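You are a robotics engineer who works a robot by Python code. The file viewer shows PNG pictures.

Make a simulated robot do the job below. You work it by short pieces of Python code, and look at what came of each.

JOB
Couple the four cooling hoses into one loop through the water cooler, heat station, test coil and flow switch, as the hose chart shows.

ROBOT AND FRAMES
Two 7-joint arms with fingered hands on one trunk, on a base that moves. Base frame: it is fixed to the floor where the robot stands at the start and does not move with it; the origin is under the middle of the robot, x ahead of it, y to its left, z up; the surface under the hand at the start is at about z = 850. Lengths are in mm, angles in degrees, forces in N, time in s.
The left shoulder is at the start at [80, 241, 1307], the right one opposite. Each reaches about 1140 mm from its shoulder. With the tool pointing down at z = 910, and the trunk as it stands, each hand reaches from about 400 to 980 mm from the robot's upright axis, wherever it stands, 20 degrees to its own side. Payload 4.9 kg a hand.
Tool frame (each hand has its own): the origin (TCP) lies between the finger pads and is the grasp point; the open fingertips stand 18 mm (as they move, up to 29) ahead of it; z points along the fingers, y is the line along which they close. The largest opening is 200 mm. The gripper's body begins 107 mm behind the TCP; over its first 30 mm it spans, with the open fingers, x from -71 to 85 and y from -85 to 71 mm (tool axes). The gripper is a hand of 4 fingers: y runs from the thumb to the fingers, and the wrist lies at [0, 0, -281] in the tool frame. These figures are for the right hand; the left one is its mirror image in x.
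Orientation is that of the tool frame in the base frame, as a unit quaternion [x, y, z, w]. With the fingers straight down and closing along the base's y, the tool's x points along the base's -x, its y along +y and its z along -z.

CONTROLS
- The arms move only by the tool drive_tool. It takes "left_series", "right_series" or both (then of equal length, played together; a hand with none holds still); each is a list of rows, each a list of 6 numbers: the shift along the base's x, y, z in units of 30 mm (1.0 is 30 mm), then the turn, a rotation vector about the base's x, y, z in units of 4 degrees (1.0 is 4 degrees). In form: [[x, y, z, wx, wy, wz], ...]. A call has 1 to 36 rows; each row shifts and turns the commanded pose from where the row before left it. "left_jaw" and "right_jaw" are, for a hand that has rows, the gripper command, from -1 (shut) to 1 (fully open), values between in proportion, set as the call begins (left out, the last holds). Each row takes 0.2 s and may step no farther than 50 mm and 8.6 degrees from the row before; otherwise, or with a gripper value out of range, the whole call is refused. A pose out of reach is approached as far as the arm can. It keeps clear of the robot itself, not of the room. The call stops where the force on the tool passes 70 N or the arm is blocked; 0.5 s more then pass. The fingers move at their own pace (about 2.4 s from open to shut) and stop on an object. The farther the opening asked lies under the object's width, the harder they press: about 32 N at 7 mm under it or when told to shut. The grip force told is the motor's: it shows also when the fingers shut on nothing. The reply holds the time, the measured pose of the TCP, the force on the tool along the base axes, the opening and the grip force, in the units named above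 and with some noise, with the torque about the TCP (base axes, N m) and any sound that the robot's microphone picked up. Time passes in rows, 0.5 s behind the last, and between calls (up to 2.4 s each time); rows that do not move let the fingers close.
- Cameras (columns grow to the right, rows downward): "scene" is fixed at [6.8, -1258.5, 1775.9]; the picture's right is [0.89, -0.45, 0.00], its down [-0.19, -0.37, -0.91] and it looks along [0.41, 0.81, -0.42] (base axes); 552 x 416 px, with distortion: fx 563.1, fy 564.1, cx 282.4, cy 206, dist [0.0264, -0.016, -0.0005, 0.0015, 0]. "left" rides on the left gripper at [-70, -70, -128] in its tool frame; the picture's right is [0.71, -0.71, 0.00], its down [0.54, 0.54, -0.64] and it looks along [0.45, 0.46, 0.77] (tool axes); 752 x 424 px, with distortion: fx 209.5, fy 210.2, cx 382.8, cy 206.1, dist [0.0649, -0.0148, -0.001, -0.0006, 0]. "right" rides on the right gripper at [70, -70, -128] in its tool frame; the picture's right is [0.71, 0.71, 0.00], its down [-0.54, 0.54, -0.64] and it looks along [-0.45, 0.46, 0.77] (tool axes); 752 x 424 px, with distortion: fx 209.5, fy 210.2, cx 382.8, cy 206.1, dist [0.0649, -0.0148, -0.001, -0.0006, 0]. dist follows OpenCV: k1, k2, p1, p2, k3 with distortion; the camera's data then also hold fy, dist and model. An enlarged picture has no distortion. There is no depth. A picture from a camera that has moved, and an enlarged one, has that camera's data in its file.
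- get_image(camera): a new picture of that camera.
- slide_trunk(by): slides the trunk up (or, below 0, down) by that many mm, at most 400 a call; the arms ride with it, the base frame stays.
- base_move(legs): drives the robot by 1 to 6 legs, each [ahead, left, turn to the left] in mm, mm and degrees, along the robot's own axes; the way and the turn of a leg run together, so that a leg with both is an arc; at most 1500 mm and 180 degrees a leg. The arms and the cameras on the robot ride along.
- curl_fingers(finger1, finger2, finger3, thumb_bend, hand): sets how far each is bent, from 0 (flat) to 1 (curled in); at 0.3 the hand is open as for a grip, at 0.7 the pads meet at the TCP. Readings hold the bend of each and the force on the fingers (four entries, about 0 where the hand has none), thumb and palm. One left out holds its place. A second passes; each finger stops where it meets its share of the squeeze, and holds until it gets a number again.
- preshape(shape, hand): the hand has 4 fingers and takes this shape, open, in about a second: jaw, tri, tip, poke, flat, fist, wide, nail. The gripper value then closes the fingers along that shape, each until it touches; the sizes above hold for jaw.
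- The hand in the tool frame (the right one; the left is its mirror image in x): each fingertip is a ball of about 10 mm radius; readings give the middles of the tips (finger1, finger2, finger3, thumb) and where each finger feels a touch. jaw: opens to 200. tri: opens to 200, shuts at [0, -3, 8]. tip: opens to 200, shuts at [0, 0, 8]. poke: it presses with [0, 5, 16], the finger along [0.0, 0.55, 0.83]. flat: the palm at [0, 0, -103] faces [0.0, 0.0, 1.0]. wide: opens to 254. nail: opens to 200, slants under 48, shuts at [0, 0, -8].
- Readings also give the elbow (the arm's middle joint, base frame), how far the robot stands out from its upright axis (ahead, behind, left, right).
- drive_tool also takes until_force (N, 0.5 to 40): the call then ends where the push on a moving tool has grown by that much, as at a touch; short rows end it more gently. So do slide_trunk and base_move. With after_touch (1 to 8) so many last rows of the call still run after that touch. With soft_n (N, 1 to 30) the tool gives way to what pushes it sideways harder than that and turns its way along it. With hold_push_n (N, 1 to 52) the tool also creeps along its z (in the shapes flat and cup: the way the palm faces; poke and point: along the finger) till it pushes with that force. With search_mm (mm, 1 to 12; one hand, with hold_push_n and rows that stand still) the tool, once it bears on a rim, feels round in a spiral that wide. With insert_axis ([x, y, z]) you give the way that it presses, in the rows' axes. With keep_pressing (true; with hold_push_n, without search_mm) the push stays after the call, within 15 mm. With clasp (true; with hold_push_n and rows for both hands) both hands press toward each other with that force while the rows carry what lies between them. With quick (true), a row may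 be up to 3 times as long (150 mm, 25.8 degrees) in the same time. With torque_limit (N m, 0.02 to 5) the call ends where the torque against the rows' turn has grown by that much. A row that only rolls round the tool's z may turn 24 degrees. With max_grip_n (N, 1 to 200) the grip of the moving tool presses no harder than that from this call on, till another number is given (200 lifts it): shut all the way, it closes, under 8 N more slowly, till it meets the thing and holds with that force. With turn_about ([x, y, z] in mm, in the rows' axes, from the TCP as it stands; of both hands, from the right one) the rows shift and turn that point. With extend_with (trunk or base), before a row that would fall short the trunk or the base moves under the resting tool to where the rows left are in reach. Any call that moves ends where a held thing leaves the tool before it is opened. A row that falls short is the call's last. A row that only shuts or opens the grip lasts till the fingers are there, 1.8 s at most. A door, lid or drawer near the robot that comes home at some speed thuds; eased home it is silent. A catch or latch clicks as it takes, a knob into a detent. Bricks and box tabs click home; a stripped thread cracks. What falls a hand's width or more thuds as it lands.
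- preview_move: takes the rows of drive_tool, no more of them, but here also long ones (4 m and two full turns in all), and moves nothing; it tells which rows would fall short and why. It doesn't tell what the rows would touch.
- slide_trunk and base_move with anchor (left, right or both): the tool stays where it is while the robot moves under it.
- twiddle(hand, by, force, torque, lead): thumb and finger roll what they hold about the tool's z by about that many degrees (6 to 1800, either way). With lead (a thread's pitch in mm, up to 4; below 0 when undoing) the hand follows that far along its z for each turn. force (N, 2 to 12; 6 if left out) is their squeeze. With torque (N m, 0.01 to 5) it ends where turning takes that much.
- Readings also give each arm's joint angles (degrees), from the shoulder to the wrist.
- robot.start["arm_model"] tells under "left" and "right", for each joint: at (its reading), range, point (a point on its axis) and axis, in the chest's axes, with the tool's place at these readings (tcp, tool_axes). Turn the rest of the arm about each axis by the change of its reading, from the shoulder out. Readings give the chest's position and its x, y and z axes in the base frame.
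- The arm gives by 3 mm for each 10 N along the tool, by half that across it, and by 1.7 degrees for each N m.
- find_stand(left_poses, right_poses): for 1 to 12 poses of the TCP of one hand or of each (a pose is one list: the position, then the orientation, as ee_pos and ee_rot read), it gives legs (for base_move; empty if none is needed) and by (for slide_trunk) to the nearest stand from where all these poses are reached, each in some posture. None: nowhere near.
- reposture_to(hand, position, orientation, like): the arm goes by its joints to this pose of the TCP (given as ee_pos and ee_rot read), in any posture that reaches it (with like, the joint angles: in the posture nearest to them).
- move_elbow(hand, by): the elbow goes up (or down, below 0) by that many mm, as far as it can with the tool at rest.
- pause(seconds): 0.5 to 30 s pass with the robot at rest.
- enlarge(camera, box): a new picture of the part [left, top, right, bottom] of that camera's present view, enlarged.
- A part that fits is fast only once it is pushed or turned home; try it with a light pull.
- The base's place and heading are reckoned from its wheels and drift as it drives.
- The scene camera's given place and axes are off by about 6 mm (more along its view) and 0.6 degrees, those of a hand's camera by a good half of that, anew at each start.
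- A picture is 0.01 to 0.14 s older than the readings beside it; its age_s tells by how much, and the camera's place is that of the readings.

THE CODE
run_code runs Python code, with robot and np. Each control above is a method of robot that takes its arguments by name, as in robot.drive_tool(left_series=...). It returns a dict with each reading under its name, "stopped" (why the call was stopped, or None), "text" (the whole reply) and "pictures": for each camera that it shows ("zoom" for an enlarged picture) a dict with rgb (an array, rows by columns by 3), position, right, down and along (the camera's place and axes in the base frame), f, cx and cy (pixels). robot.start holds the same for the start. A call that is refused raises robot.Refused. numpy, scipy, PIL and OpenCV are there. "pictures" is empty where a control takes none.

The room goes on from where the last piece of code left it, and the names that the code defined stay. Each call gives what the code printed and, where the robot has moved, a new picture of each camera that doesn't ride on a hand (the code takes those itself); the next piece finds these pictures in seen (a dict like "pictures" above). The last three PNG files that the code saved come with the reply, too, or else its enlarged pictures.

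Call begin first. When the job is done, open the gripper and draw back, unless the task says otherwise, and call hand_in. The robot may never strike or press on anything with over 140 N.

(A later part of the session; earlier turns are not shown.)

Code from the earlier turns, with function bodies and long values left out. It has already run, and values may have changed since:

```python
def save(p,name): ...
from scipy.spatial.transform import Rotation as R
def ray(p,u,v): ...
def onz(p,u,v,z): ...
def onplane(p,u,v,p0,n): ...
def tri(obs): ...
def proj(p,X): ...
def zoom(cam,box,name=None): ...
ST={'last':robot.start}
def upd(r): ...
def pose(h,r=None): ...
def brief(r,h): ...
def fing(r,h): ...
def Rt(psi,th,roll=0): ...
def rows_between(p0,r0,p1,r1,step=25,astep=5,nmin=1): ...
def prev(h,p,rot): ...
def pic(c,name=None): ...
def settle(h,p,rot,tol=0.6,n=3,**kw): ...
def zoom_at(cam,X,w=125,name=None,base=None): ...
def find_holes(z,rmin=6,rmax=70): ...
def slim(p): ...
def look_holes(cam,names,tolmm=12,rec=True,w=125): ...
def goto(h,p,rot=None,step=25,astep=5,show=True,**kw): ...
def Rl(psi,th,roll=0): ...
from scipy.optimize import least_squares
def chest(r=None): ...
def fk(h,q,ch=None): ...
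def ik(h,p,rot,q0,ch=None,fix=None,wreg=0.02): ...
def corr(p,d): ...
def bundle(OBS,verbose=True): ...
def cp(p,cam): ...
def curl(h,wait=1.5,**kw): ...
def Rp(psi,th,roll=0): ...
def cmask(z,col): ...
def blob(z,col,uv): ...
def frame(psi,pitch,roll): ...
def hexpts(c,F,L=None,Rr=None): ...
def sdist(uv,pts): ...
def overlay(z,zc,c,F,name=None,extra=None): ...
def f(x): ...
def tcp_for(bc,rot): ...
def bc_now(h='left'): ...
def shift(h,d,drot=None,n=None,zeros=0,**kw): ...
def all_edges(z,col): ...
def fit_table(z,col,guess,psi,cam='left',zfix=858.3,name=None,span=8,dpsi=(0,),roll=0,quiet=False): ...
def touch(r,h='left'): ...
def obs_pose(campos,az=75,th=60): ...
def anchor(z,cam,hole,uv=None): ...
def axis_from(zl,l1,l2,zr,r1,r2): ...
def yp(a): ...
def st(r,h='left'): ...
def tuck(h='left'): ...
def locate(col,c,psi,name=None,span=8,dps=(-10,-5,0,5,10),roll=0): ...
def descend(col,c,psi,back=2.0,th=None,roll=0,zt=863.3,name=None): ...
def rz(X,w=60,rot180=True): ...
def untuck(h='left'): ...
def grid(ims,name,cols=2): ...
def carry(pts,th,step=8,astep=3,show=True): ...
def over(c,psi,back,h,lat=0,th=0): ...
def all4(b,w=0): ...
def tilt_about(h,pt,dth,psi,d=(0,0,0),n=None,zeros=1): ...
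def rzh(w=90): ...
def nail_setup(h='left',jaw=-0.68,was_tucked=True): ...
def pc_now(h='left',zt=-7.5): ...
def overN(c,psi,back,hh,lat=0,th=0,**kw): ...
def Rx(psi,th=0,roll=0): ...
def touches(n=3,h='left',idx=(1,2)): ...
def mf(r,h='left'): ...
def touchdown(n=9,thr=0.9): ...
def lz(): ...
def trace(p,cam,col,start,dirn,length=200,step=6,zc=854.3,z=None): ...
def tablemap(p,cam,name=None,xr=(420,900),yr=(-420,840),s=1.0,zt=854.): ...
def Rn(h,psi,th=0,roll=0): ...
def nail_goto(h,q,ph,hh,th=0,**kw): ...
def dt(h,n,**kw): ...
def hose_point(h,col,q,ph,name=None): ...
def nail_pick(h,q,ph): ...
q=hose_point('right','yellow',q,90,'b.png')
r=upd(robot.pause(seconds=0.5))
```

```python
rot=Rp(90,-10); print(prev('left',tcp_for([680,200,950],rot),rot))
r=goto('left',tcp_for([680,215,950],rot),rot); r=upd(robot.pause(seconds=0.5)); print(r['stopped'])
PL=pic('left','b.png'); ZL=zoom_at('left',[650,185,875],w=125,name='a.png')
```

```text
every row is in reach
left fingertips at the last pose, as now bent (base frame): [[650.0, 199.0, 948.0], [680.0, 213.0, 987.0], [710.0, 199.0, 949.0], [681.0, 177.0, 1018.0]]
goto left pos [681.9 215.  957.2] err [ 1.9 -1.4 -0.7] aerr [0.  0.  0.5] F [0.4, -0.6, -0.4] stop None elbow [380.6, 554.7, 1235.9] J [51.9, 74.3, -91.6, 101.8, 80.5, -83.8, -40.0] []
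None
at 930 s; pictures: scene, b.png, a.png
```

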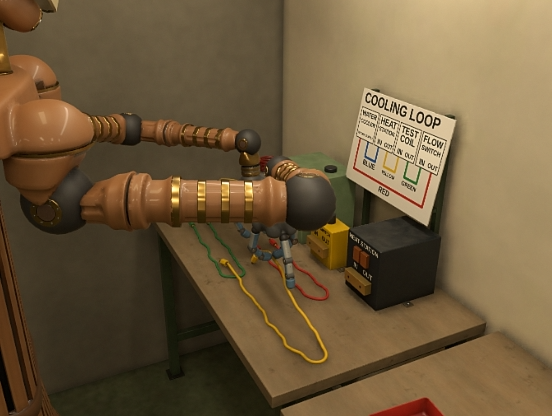

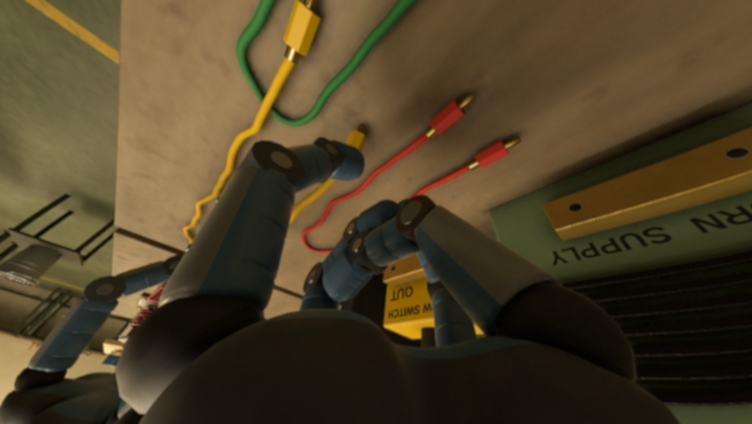

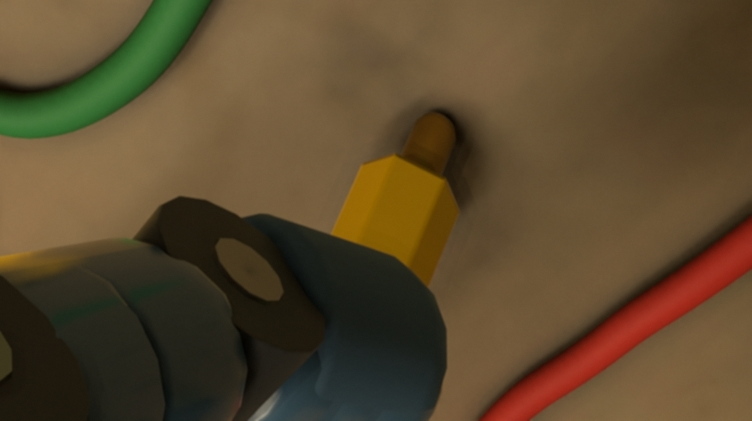

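```python
g=onz(cp(ZL,'left'),436,124,854); print('tip',g)
V=[]
for p,ro_ in ((g+[12,-25,85],Rp(90,-10)),(g+[-5,30,85],Rp(135,-5))):
    r=goto('left',tcp_for(p,ro_),ro_,show=False); r=upd(robot.pause(seconds=0.5)); print(r['stopped'])
    V.append(zoom_at('left',g+[0,-22,15],w=125))
grid([v['rgb'] for v in V],'a.png')
```

```text
tip [653.5 194.7 854. ]
None
None
at 935 s; pictures: scene, a.png
```

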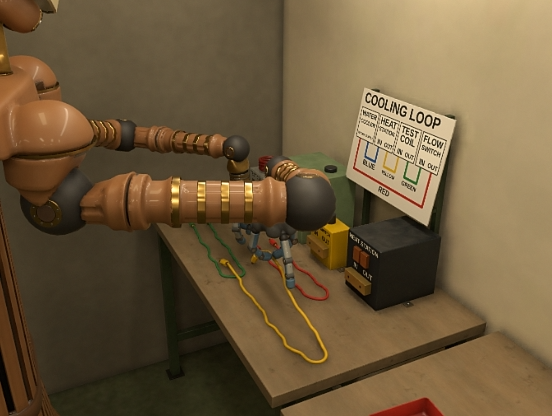

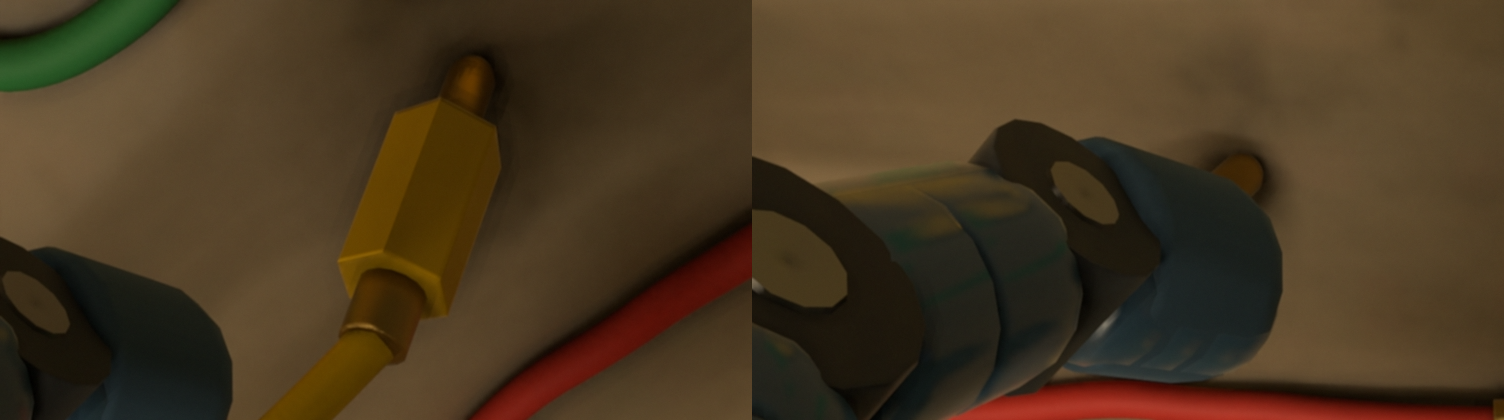

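```python
def pnp(views,c0,psi0,pit0,tipz=None,show='a.png',prior=None):
    """views: list of (zoom, corrected cam, dict(front=[..],rear=[..],tip=uv,joint=uv)); corners in the same order, None to skip"""
    best=None
    for sg in (1,-1):
      for ro in range(0,360,30):
        def f(x):
            F=frame(*x[3:6]); H=hexpts(x[:3],F); e=[]
            for vi,(z,zc,k) in enumerate(views):
                for key,off in (('front',0),('rear',6)):
                    for i,uv in enumerate(k.get(key,[])):
                        if uv is not None: e.append(proj(zc,H[off+(sg*i)%6])[0]-uv)
                if 'tip' in k: e.append((proj(zc,x[:3]+F.apply([28,0,0]))[0]-k['tip'])*k.get('wt',0.5))
                if 'joint' in k: e.append((proj(zc,x[:3]+F.apply([-24,0,0]))[0]-k['joint'])*0.4)
            if tipz is not None: e.append([((x[:3]+F.apply([28,0,0]))[2]-tipz)*2])
            if prior is not None: e.append(prior(x))
            return np.concatenate(e)
        s=least_squares(f,np.r_[c0,psi0,pit0,ro])
        if best is None or s.cost<best.cost: best=s
    x=best.x; F=frame(*x[3:6])
    print('pose c',x[:3],'yaw %.1f pitch %.1f roll %.1f'%(x[3],x[4],(x[5]+30)%60-30),'rms %.1f'%np.sqrt(np.mean(best.fun**2)),'tip',x[:3]+F.apply([28,0,0]))
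    if show: grid([overlay(z,zc,x[:3],F,extra=[28,-24]) for z,zc,k in views],show,cols=min(2,len(views)))
    return x
x=pnp([(V[0],cp(V[0],'left'),dict(front=[(395,114),(440,97),(496,125),(501,165)],rear=[(338,262),(382,251),(439,275),(447,316)],joint=(372,345)))],g+[0,-22,15],100,-30,tipz=852.5)
```

```text
pose c [658.8 180.8 876.2] yaw 106.5 pitch -61.6 roll -5.1 rms 1.3 tip [655.  193.6 851.6]
at 935 s; pictures: a.png
```

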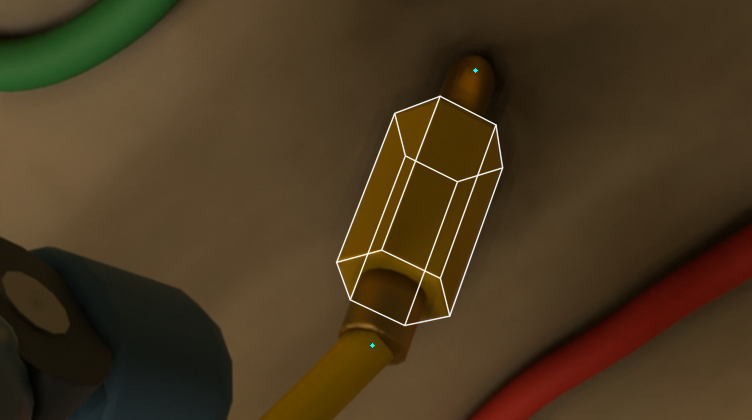

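```python
r=goto('left',tcp_for(g+[12,-25,85],Rp(95,-10)),Rp(95,-10),show=False)
r=shift('right',[0,-14,-8],n=5,zeros=5); print(r['stopped'])
V=[zoom_at('left',g+[0,-22,15],w=125,name='a.png')]
```

```text
None
at 939 s; pictures: scene, a.png
```

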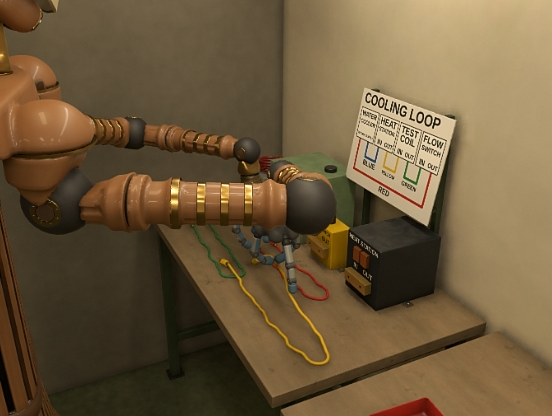

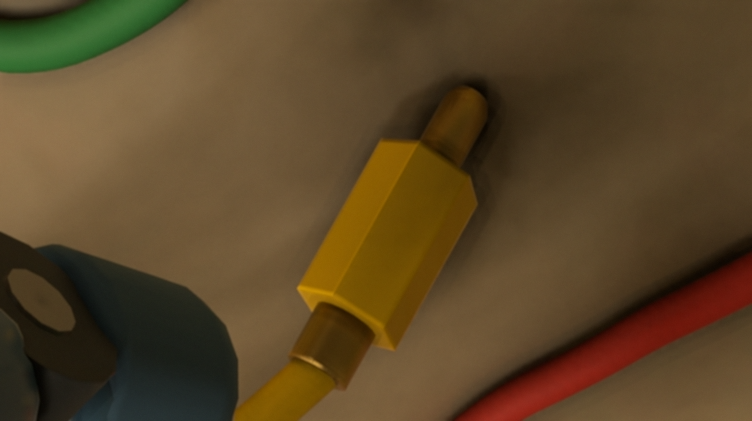

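```python
x=pnp([(V[0],cp(V[0],'left'),dict(front=[(381,140),(419,142),(470,176),(477,204)],rear=[(298,289),(333,292),(385,324),(394,350)],joint=(316,371)))],g+[0,-22,15],100,-40,tipz=853)
R0P=Rp(0,0)
def grasp_rot(yaw,pitch,roll,threl): return frame(yaw,pitch,roll)*R.from_euler('y',-threl,degrees=True)*R0P
ro=(x[5]+30)%60-30
for rg in (ro+30,ro-30):
    G=grasp_rot(x[3],x[4],rg,32); pc=x[:3]+frame(*x[3:6]).apply([-2.5,0,0])
    print(round(rg,1),'tool z',np.round(G.apply([0,0,1]),2),'balls',pc+G.apply([25,0,0]),pc+G.apply([-25,0,0]),prev('left',tcp_for(pc,G),G))
```

```text
pose c [660.5 172.2 872.6] yaw 102.4 pitch -47.9 roll -9.3 rms 1.3 tip [656.5 190.5 851.9]
20.7 tool z [-0.2 -0.3 -0.9] balls [685.1 169.2 868.5] [636.6 171.9 880.4] every row is in reach
left fingertips at the last pose, as now bent (base frame): [[630.0, 171.0, 879.0], [669.0, 187.0, 908.0], [688.0, 168.0, 866.0], [675.0, 155.0, 943.0]]
-39.3 tool z [ 0.6 -0.  -0.8] balls [677.2 186.2 885.1] [644.5 154.9 863.8] every row is in reach
left fingertips at the last pose, as now bent (base frame): [[640.0, 151.0, 860.0], [634.0, 175.0, 904.0], [679.0, 188.0, 886.0], [642.0, 143.0, 939.0]]
at 939 s; pictures: scene, a.png
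```

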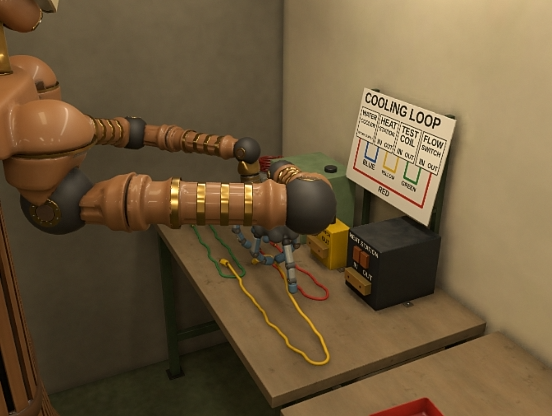

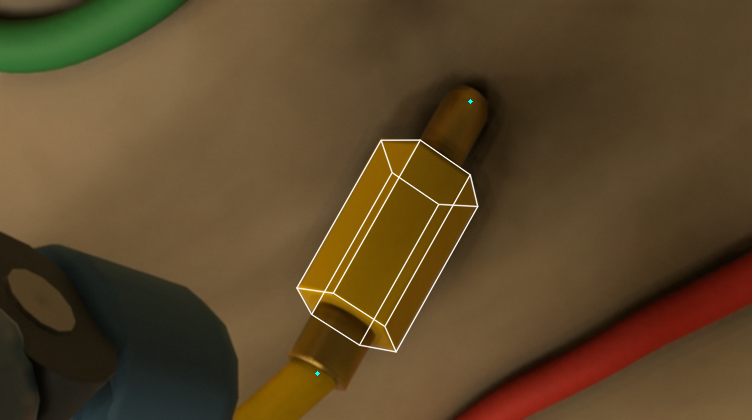

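```python
G=grasp_rot(x[3],x[4],ro+30,32); Fg=frame(x[3],x[4],ro+30); pc=x[:3]+Fg.apply([-2.5,0,-1.5])
r=goto('left',tcp_for(pc,G)-G.apply([0,0,35]),G,step=12,astep=4); r=curl('left',0,finger1=0.63,finger3=0.63)
r=goto('left',tcp_for(pc,G),G,step=6); r=settle('left',tcp_for(pc,G),G,tol=1.2,n=1); st(r); print(bc_now()-pc)
z=zoom('left',[325,145,450,215]); overlay(z,cp(z,'left'),x[:3],frame(*x[3:6]),'a.png',extra=[28,-24]); save(z,'b.png')
```

```text
goto left pos [670.3 182.3 913.7] err [-0.7  0.3  0.4] aerr [ 0.1  0.2 -0. ] F [-0.2, -0.3, 0.0] stop None elbow [401.6, 513.4, 1202.1] J [45.8, 70.2, -91.2, 87.9, 92.4, -87.1, -49.4] []
goto left pos [660.3 168.5 878.9] err [-2.2 -3.2 -2. ] aerr [ 0.2 -0.5 -0.1] F [0.2, -1.4, -0.3] stop None elbow [399.6, 506.5, 1182.7] J [45.5, 67.5, -92.8, 88.0, 89.4, -85.1, -49.1] []
t 944.8 bend [0.63, 0.86, 0.63, 1.0] ff [0.0, 0.0, 0.0, 0.0, 0.0] tips [[-27.2, 0.6, 9.4], [0.1, -6.0, -31.0], [26.3, -0.1, 8.2], [0.6, 35.3, -56.4]] [] F [0.3, -0.2, -0.5] 
[2.1 1.1 0.6]
at 945 s; pictures: scene, a.png, b.png
```

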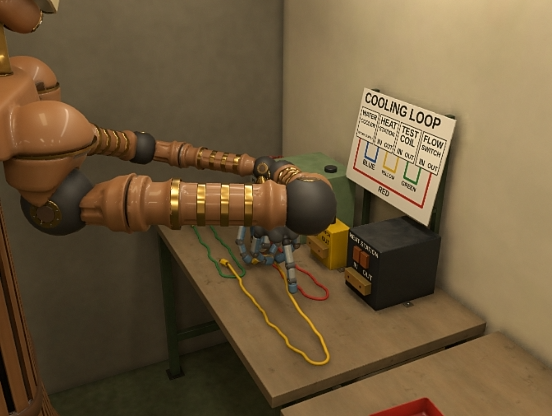

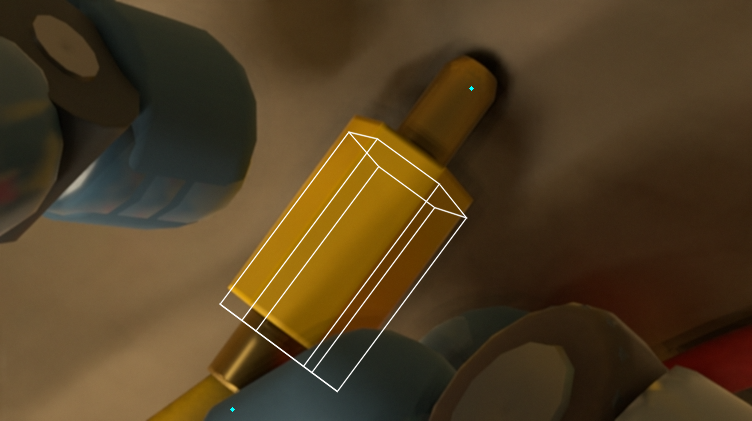

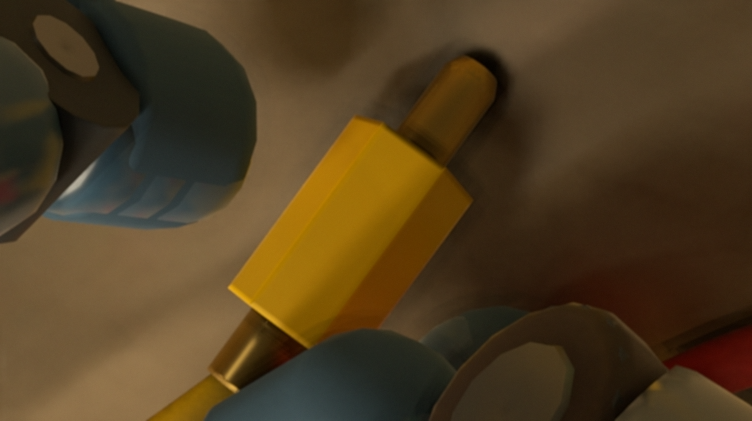

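```python
def in_tool(x,h='left'):
    p0,r0=pose(h); F=frame(*x[3:6]); c_=r0.inv().apply(x[:3]-p0); a_=r0.inv().apply(F.apply([1,0,0])); u=r0.inv().apply(F.apply([0,0,1]))
    b=np.array([0,0,8.])-c_; s=b@a_; perp=b-s*a_
    up=np.cross(a_,[-1,0,0]); up/=np.linalg.norm(up)
    print('pinch along %.1f  lateral(tool x) %.1f  above axis %.1f  threl %.1f yawrel %.1f'%(s,perp[0],perp@up*np.sign(-up[2]),np.degrees(np.arctan2(a_[2],-a_[1])),np.degrees(np.arcsin(-a_[0]))))
    return c_,a_
x=pnp([(z,cp(z,'left'),dict(front=[(353,117),(383,124),(447,169),(473,202)],rear=[(228,288),(244,301),(307,346),None]))],x[:3],x[3],x[4],tipz=852.5)
in_tool(x)
pc=x[:3]+Fg.apply([-2.5,0,-1.5]); d=pc-bc_now(); print(d)
```

```text
pose c [659.6 173.7 871.4] yaw 101.5 pitch -47.6 roll -11.5 rms 1.9 tip [655.8 192.2 850.8]
pinch along -4.5  lateral(tool x) 2.6  above axis -0.0  threl 31.4 yawrel -0.7
[-3.   0.4 -1.8]
at 945 s; pictures: a.png
```

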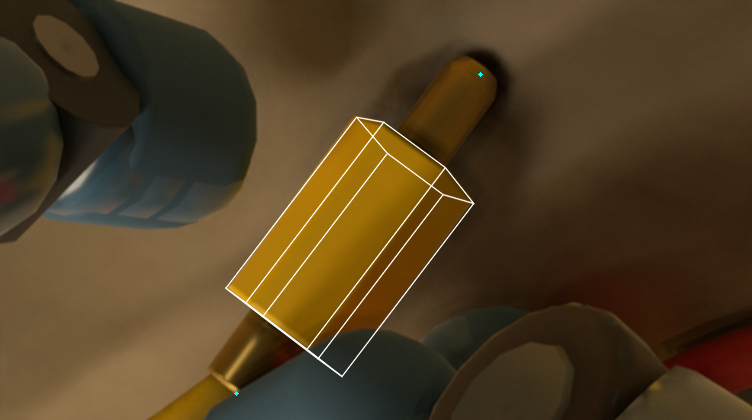

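```python
r=shift('left',d*0.8,zeros=3); print(bc_now()-pc,mf(r))
def lz(): return zoom('left',[325,145,450,215])
r=curl('left',0,finger1=0.66,finger3=0.66); st(r)
r=curl('left',0.5,finger1=0.685,finger3=0.685); st(r); ims=[lz()['rgb']]
r=curl('left',1.5,finger1=0.70,finger3=0.70); st(r); ims+=[lz()['rgb']]
r=upd(robot.pause(seconds=3)); st(r); ims+=[lz()['rgb']]
grid(ims,'a.png')
```

```text
[0.8 1.2 0.5] [0.1 0.  0.1]
t 947.4 bend [0.66, 0.86, 0.66, 1.0] ff [0.0, 0.1, 0.0, 0.0, 0.1] tips [[-20.0, 0.6, 8.2], [0.2, -6.1, -32.2], [19.7, 0.2, 8.3], [0.9, 35.0, -55.3]] [] F [-0.23, -0.1, 0.15] 
t 949.1 bend [0.67, 0.87, 0.67, 1.0] ff [4.3, 0.0, 4.2, 0.0, 0.0] tips [[-16.6, -0.1, 9.1], [-0.5, -6.8, -32.2], [15.9, 0.2, 9.1], [0.9, 35.0, -55.3]] ['left_touch: [[-7.5, -0.3, 8.8], -, [8.2, -0.1, 9.7], -]'] F [0.03, -0.03, 0.11] 
t 951.5 bend [0.66, 0.86, 0.66, 1.0] ff [2.1, 0.0, 2.2, 0.0, 0.1] tips [[-16.0, 1.3, 10.9], [0.2, -7.3, -31.4], [15.9, 0.2, 11.2], [0.9, 35.0, -55.3]] ['left_touch: [[-7.3, -0.3, 10.9], -, [8.2, -0.1, 10.3], -]'] F [-0.01, 0.1, 0.42] 
t 954.5 bend [0.66, 0.87, 0.66, 1.0] ff [2.3, 0.1, 2.2, 0.0, 0.0] tips [[-16.0, 1.3, 10.9], [0.0, -7.2, -32.1], [15.9, 0.2, 11.2], [0.9, 35.0, -55.3]] ['left_touch: [[-8.6, 0.0, 11.0], -, [8.5, 0.3, 10.8], -]'] F [0.12, 0.06, 0.41]
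at 955 s; pictures: scene, a.png
```

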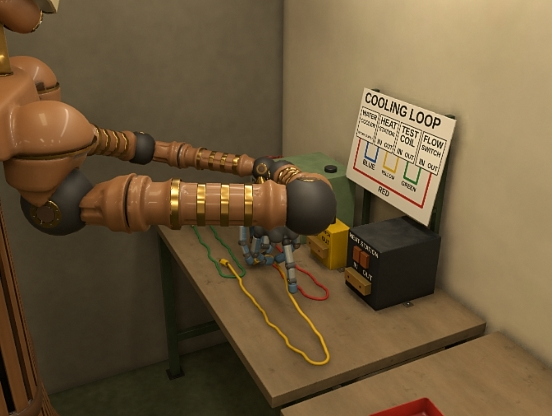

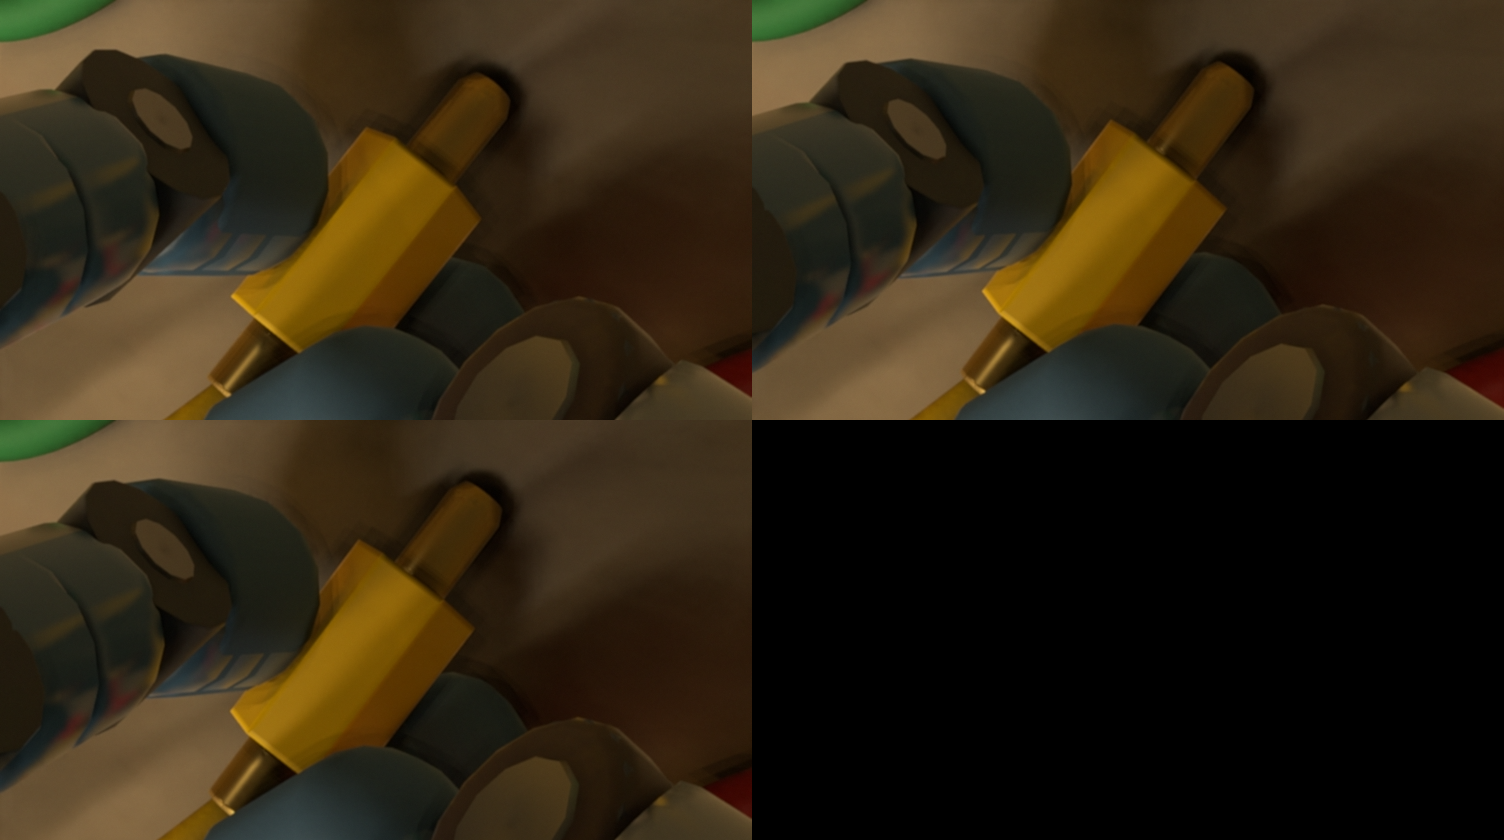

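```python
r=upd(robot.drive_tool(left_series=[[0]*6],max_grip_n=200)); st(r); print(r['right_finger_force'],r['left_shape'])
if r['right_finger_force']>6.5:
    r=dt('right',2,max_grip_n=5); print('reset',r['right_finger_force'])
else:
    r=curl('left',1.5,finger1=0.72,finger3=0.72); st(r); print(r['right_finger_force'])
    r=upd(robot.pause(seconds=2)); st(r)
z=lz(); save(z,'a.png')
```

```text
t 955.2 bend [0.66, 0.86, 0.67, 1.0] ff [9.9, 0.1, 9.5, 0.0, 0.0] tips [[-16.2, -0.9, 10.9], [0.0, -7.2, -32.1], [15.4, 0.1, 10.4], [0.9, 35.0, -55.3]] ['left_touch: [[-8.8, -0.4, 11.3], -, [8.1, 0.6, 10.6], -]'] F [-0.08, 0.01, 0.67] 
5.5 fingers
t 957.6 bend [0.67, 0.87, 0.67, 1.0] ff [7.3, 0.0, 7.2, 0.0, 0.1] tips [[-15.9, -0.4, 10.0], [0.0, -8.4, -31.4], [15.4, 0.1, 10.4], [0.0, 34.1, -55.5]] ['left_touch: [[-8.5, -0.1, 10.3], -, [7.0, 0.3, 10.5], -]'] F [0.02, 0.1, -0.23] 
4.4
t 959.6 bend [0.67, 0.87, 0.67, 1.0] ff [7.3, 0.0, 7.3, 0.0, 0.0] tips [[-15.9, -0.4, 10.0], [0.0, -8.4, -31.4], [15.4, 0.1, 10.4], [0.0, 34.1, -55.5]] ['left_touch: [[-7.9, -0.2, 10.1], -, [8.0, -0.5, 10.1], -]'] F [-0.19, 0.04, -0.05]
at 960 s; pictures: scene, a.png
```

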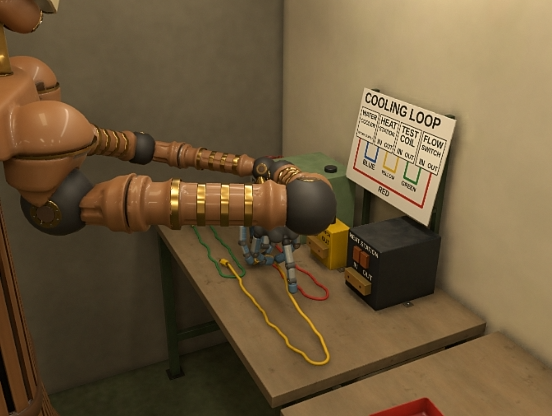

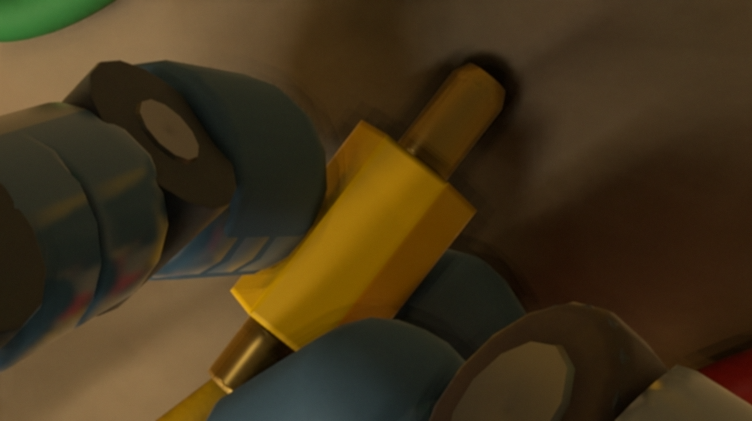

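```python
def both(dl,dr=None,n=None,zeros=0):
    dr=dl if dr is None else dr; n=n or int(np.ceil(max(np.linalg.norm(dl),np.linalg.norm(dr))/12))
    row=lambda d:[list(map(float,np.r_[np.array(d)/n/30,0,0,0]))]*n+[[0]*6]*zeros
    r=upd(robot.drive_tool(left_series=row(dl),right_series=row(dr)))
    bad=[l for l in r['text'].split('\n') if 'out of reach' in l]
    if bad or r['stopped']: print(r['stopped'],bad)
    return r
r=both([0,0,30],[0,-10,-30],n=6); st(r)
r=both([-15,-280,0]); st(r)
zoom('scene',[190,220,440,415],'a.png'); save(lz(),'b.png')
```

```text
t 961.3 bend [0.67, 0.87, 0.67, 1.0] ff [7.3, 0.0, 7.5, 0.0, 0.0] tips [[-15.9, -0.4, 10.0], [0.0, -8.4, -31.4], [16.3, -1.0, 11.3], [0.0, 34.1, -55.5]] ['left_touch: [[-7.5, 0.0, 9.9], -, [7.8, -0.5, 10.4], -]'] F [0.2, 1.5, -1.4] 
t 967.1 bend [0.67, 0.87, 0.67, 1.0] ff [7.4, 0.1, 7.5, 0.0, 0.1] tips [[-14.9, -0.9, 10.1], [0.0, -8.8, -32.5], [16.3, -1.0, 11.3], [0.0, 34.1, -55.5]] ['left_touch: [[-7.4, 0.2, 10.7], -, [8.2, -0.8, 10.5], -]'] F [-0.2, 0.6, -0.4]
at 967 s; pictures: scene, a.png, b.png
```

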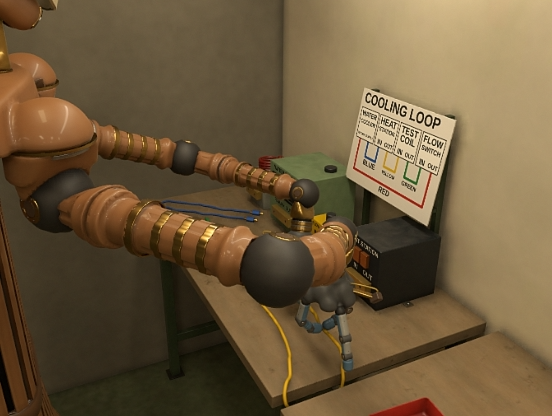

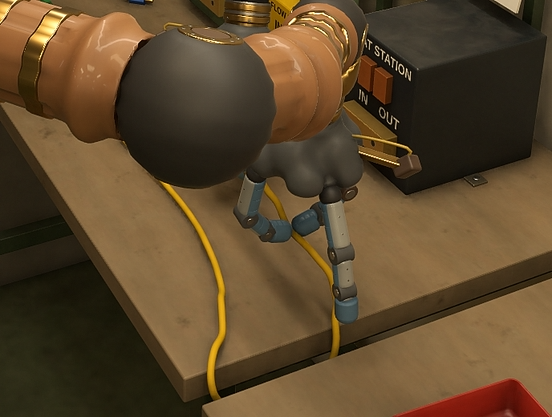

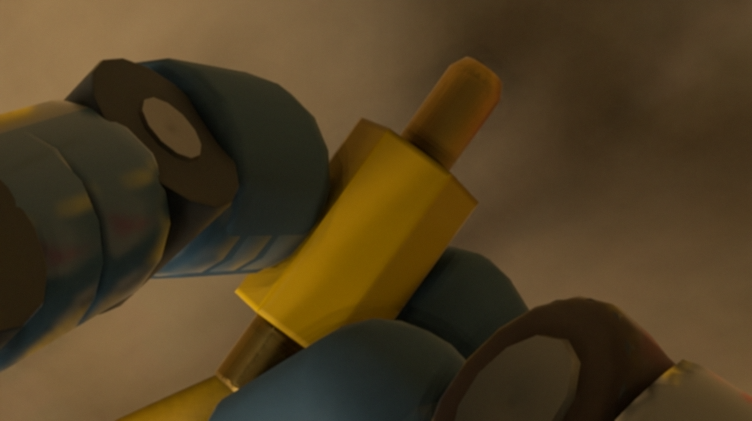

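```python
import inspect
a=robot.get_image(camera='left')['pictures']['left']; b=robot.get_image(camera='right')['pictures']['right']; c=robot.get_image(camera='scene')['pictures']['scene']
from PIL import Image
Image.fromarray(a['rgb']).resize((1504,848)).save('l.png'); Image.fromarray(b['rgb']).resize((1504,848)).save('r.png'); Image.fromarray(c['rgb']).resize((1104,832)).save('s.png')
```

```text
at 967 s; pictures: l.png, r.png, s.png
```

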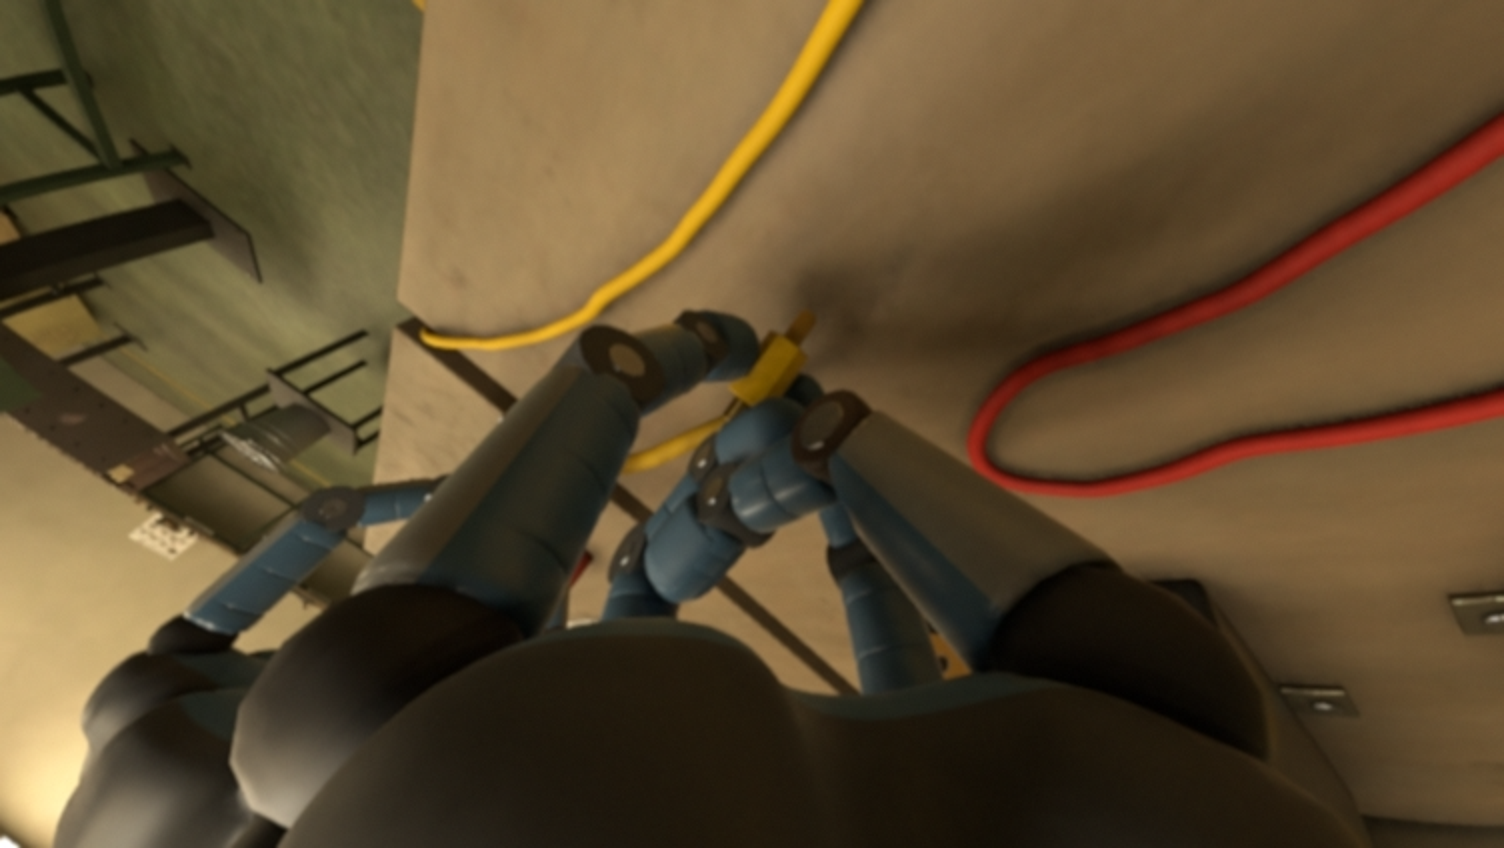

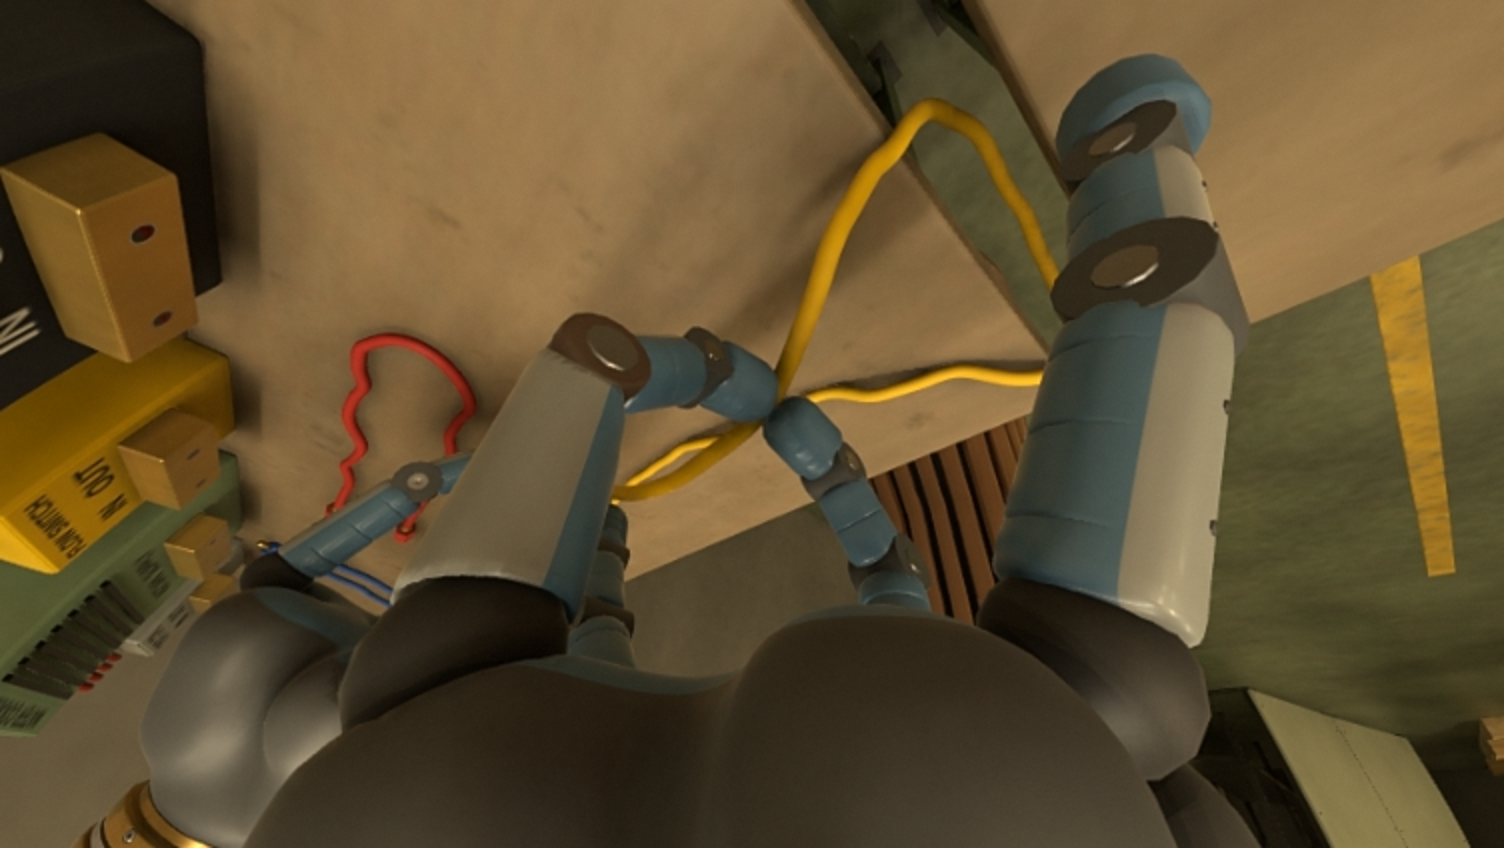

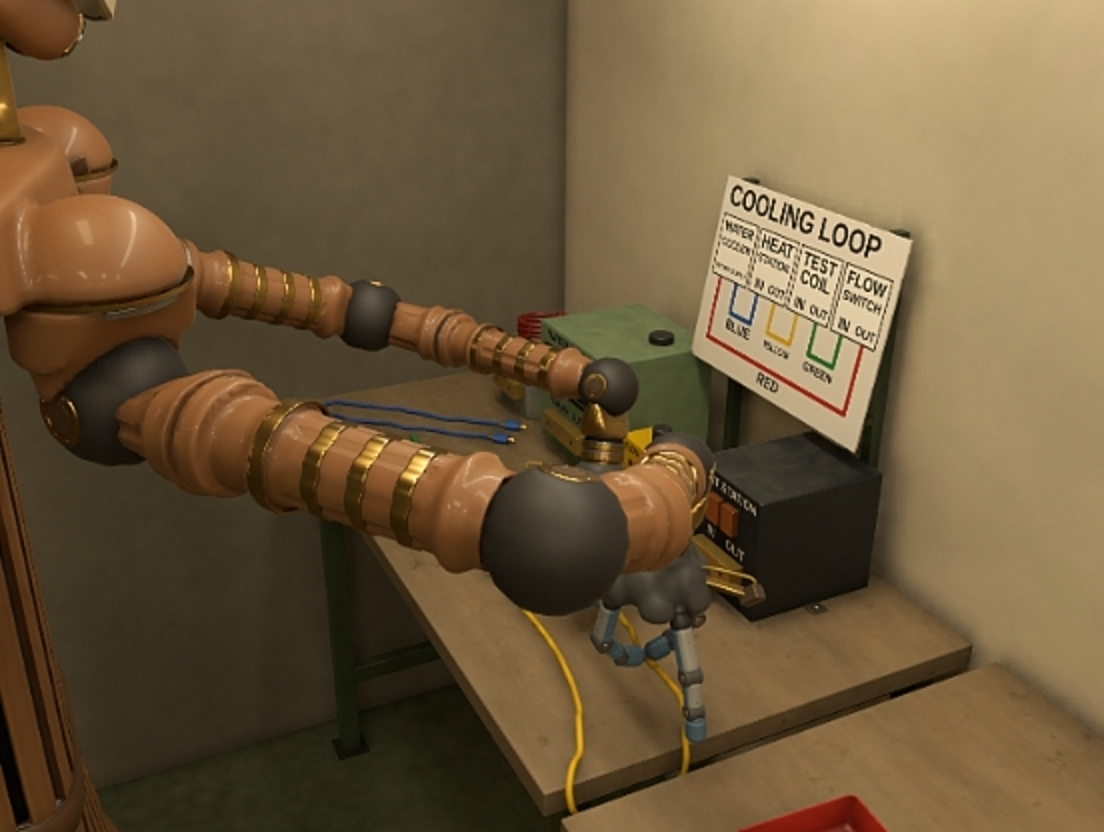

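```python
r=upd(robot.pause(seconds=0.5)); print(r['text'][:2500])
```

```text
t: 967.6
left_ee_pos: [648.0, -108.5, 909.1]
left_ee_rot: [0.98, -0.01, -0.126, 0.15]
left_ft_force: [-0.2, 0.8, 0.3]
left_mean force: [-0.08, 1.32, 0.0]
left_ft_torque: [0.0, 0.03, 0.01]
left_gripper_width: 61.3
left_finger_force: 7.8
left_shape: fingers
left_bend: [0.67, 0.87, 0.67, 1.0]
left_finger forces: [7.4, 0.1, 7.5, 0.0, 0.0, 0.0]
left_fingertips: [[-14.9, -0.9, 10.1], [0.1, -8.5, -30.8], [16.3, -1.0, 11.3], [0.0, 34.1, -55.5]]
left_touch: [[-7.7, 0.2, 10.3], -, [8.5, -0.7, 9.8], -]
left_joint angles: [17.2, 67.8, -87.2, 80.2, 88.6, -80.4, -30.4]
left_elbow: [489.7, 324.5, 1196.1]
right_ee_pos: [622.0, -294.5, 935.9]
right_ee_rot: [-0.691, 0.718, 0.062, 0.061]
right_ft_force: [0.5, -0.6, -0.3]
right_mean force: [0.18, -0.68, -0.05]
right_ft_torque: [0.02, 0.01, -0.01]
right_gripper_width: 0.0
right_finger_force: 5.1
right_shape: nail
right_bend: [0.22, 0.74, 0.23, 0.65]
right_finger forces: [0.1, 0.1, 0.0, 0.1, 0.1, 0.0]
right_fingertips: [[122.1, 0.1, 4.4], [-1.1, 11.2, -7.1], [-120.6, -0.2, 3.3], [0.1, -10.3, -6.6]]
right_joint angles: [60.9, 89.9, -109.3, 109.4, 90.1, -64.3, -130.9]
right_elbow: [333.1, -613.2, 1348.1]
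trunk travel left (down, up): [-381.0, 459.0]
robot x, y, heading: [2.6, -0.8, -0.2]
stands out: [780.0, 300.0, 403.0, 700.0]
chest position: [6.6, -2.2, 1362.4]
chest axes: [[1.0, 0.0, -0.0051], [0.0, 1.0, 0.0016], [0.0051, -0.0016, 1.0]]
stops so far: 1, the hardest at 85 N
at 968 s; pictures: scene
```

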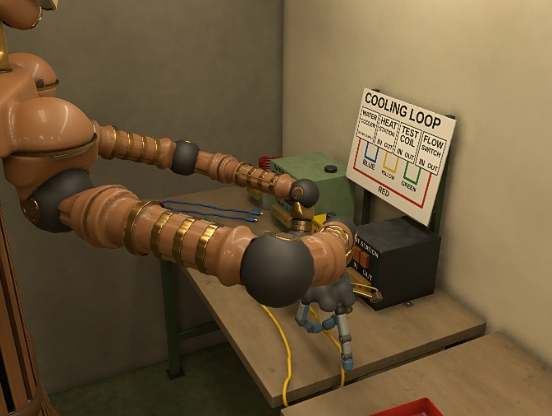

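```python
r=shift('right',[0,0,-20],n=3,zeros=1)
r=dt('right',6,jaw=-0.6); st(r,'right'); st(r,'left')
r=shift('right',[0,-30,110],n=8,zeros=1); st(r,'left')
r=upd(robot.preshape(shape='fist',hand='right'))
r=shift('right',[0,-80,30],n=6,zeros=1); st(r,'left')
a=pic('left'); b=pic('right'); grid([a['rgb'],b['rgb']],'a.png',cols=1)
print(pose('right'))
```

```text
t 970.7 bend [0.0, 0.67, 0.07, 0.57] ff [0.1, 0.0, 0.0, 0.1, 0.0] tips [[143.5, 0.3, -11.1], [-0.2, 30.1, -8.4], [-136.8, 0.2, -5.2], [-0.2, -29.5, -8.0]] [] F [0.13, -0.48, 0.0] 
t 970.7 bend [0.67, 0.87, 0.66, 1.0] ff [7.5, 0.0, 7.6, 0.1, 0.0] tips [[-14.9, -0.9, 10.1], [-0.8, -8.6, -31.3], [15.7, -0.6, 10.4], [0.0, 34.1, -55.5]] ['left_touch: [[-7.8, 0.4, 9.8], -, [7.6, 0.1, 9.6], -]'] F [-0.02, 0.5, -0.3] 
t 972.9 bend [0.67, 0.87, 0.66, 1.0] ff [7.5, 0.0, 7.7, 0.1, 0.0] tips [[-14.9, -0.9, 10.1], [0.2, -8.1, -31.5], [15.7, -0.6, 10.4], [0.0, 34.1, -55.5]] ['left_touch: [[-8.3, -0.1, 9.7], -, [8.7, 0.0, 9.9], -]'] F [0.3, 0.3, -0.7] 
t 976.4 bend [0.67, 0.87, 0.66, 1.0] ff [7.4, 0.0, 7.8, 0.0, 0.0] tips [[-14.9, -0.9, 10.1], [0.3, -8.2, -31.1], [15.7, -0.6, 10.4], [0.0, 34.1, -55.5]] ['left_touch: [[-7.3, 0.2, 9.3], -, [7.8, -0.5, 9.7], -]'] F [-0.1, 0.1, -0.2] 
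(array([ 621.6, -404.6, 1055.5]), Rotation.from_matrix(array([[-0. , -1. ,  0. ],
                            [-1. ,  0. ,  0.2],
                            [-0.2,  0. , -1. ]])))
at 976 s; pictures: scene, a.png
```

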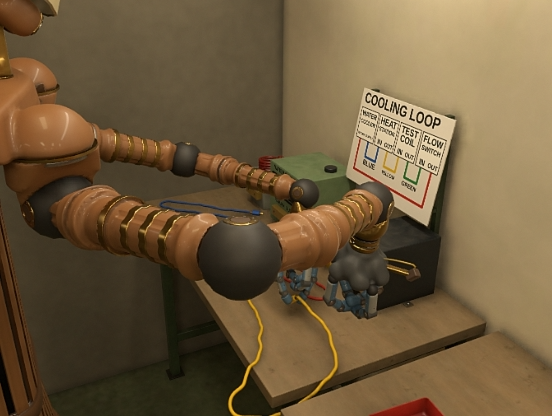

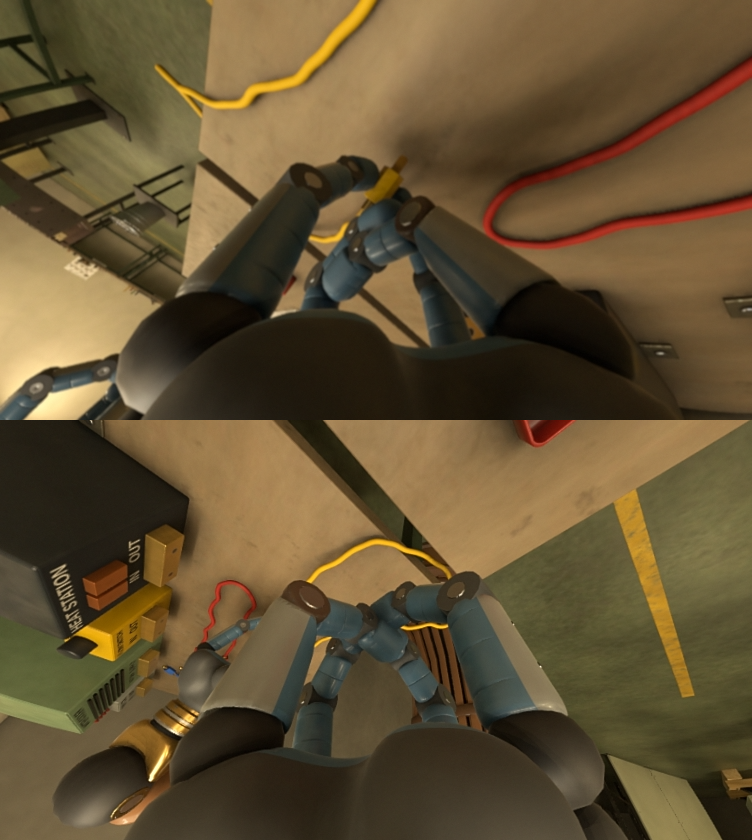

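```python
r=shift('left',[10,20,50],n=6,zeros=1); st(r)
r=carry([(690,-70,960,70)],32,step=8,astep=3)
s1=pic('scene'); a=pic('left'); b=pic('right'); grid([a['rgb'],b['rgb']],'a.png',cols=1)
print(pose('left')[0], r['left_joint angles'], r['left_elbow'])
```

```text
t 978.0 bend [0.67, 0.87, 0.66, 1.0] ff [7.3, 0.0, 7.6, 0.1, 0.0] tips [[-14.9, -0.9, 10.1], [-0.8, -8.0, -31.9], [15.7, -0.6, 10.4], [0.4, 33.6, -57.1]] ['left_touch: [[-7.9, -0.7, 10.2], -, [7.5, 0.2, 10.1], -]'] F [0.3, -0.2, -0.7] 
t 982.4 bend [0.67, 0.87, 0.66, 1.0] ff [7.3, 0.0, 7.6, 0.0, 0.0] tips [[-14.9, -0.9, 10.1], [-0.8, -8.0, -31.9], [15.7, -0.6, 10.4], [0.4, 33.6, -57.1]] ['left_touch: [[-7.6, 0.4, 10.5], -, [8.0, 0.0, 9.8], -]'] F [-0.1, -0.5, -0.3] 
[688.7 -74.  969.7] [-3.1, 86.4, -104.0, 76.9, 73.6, -103.3, -29.3] [523.9, 181.2, 1313.0]
at 982 s; pictures: scene, a.png
```

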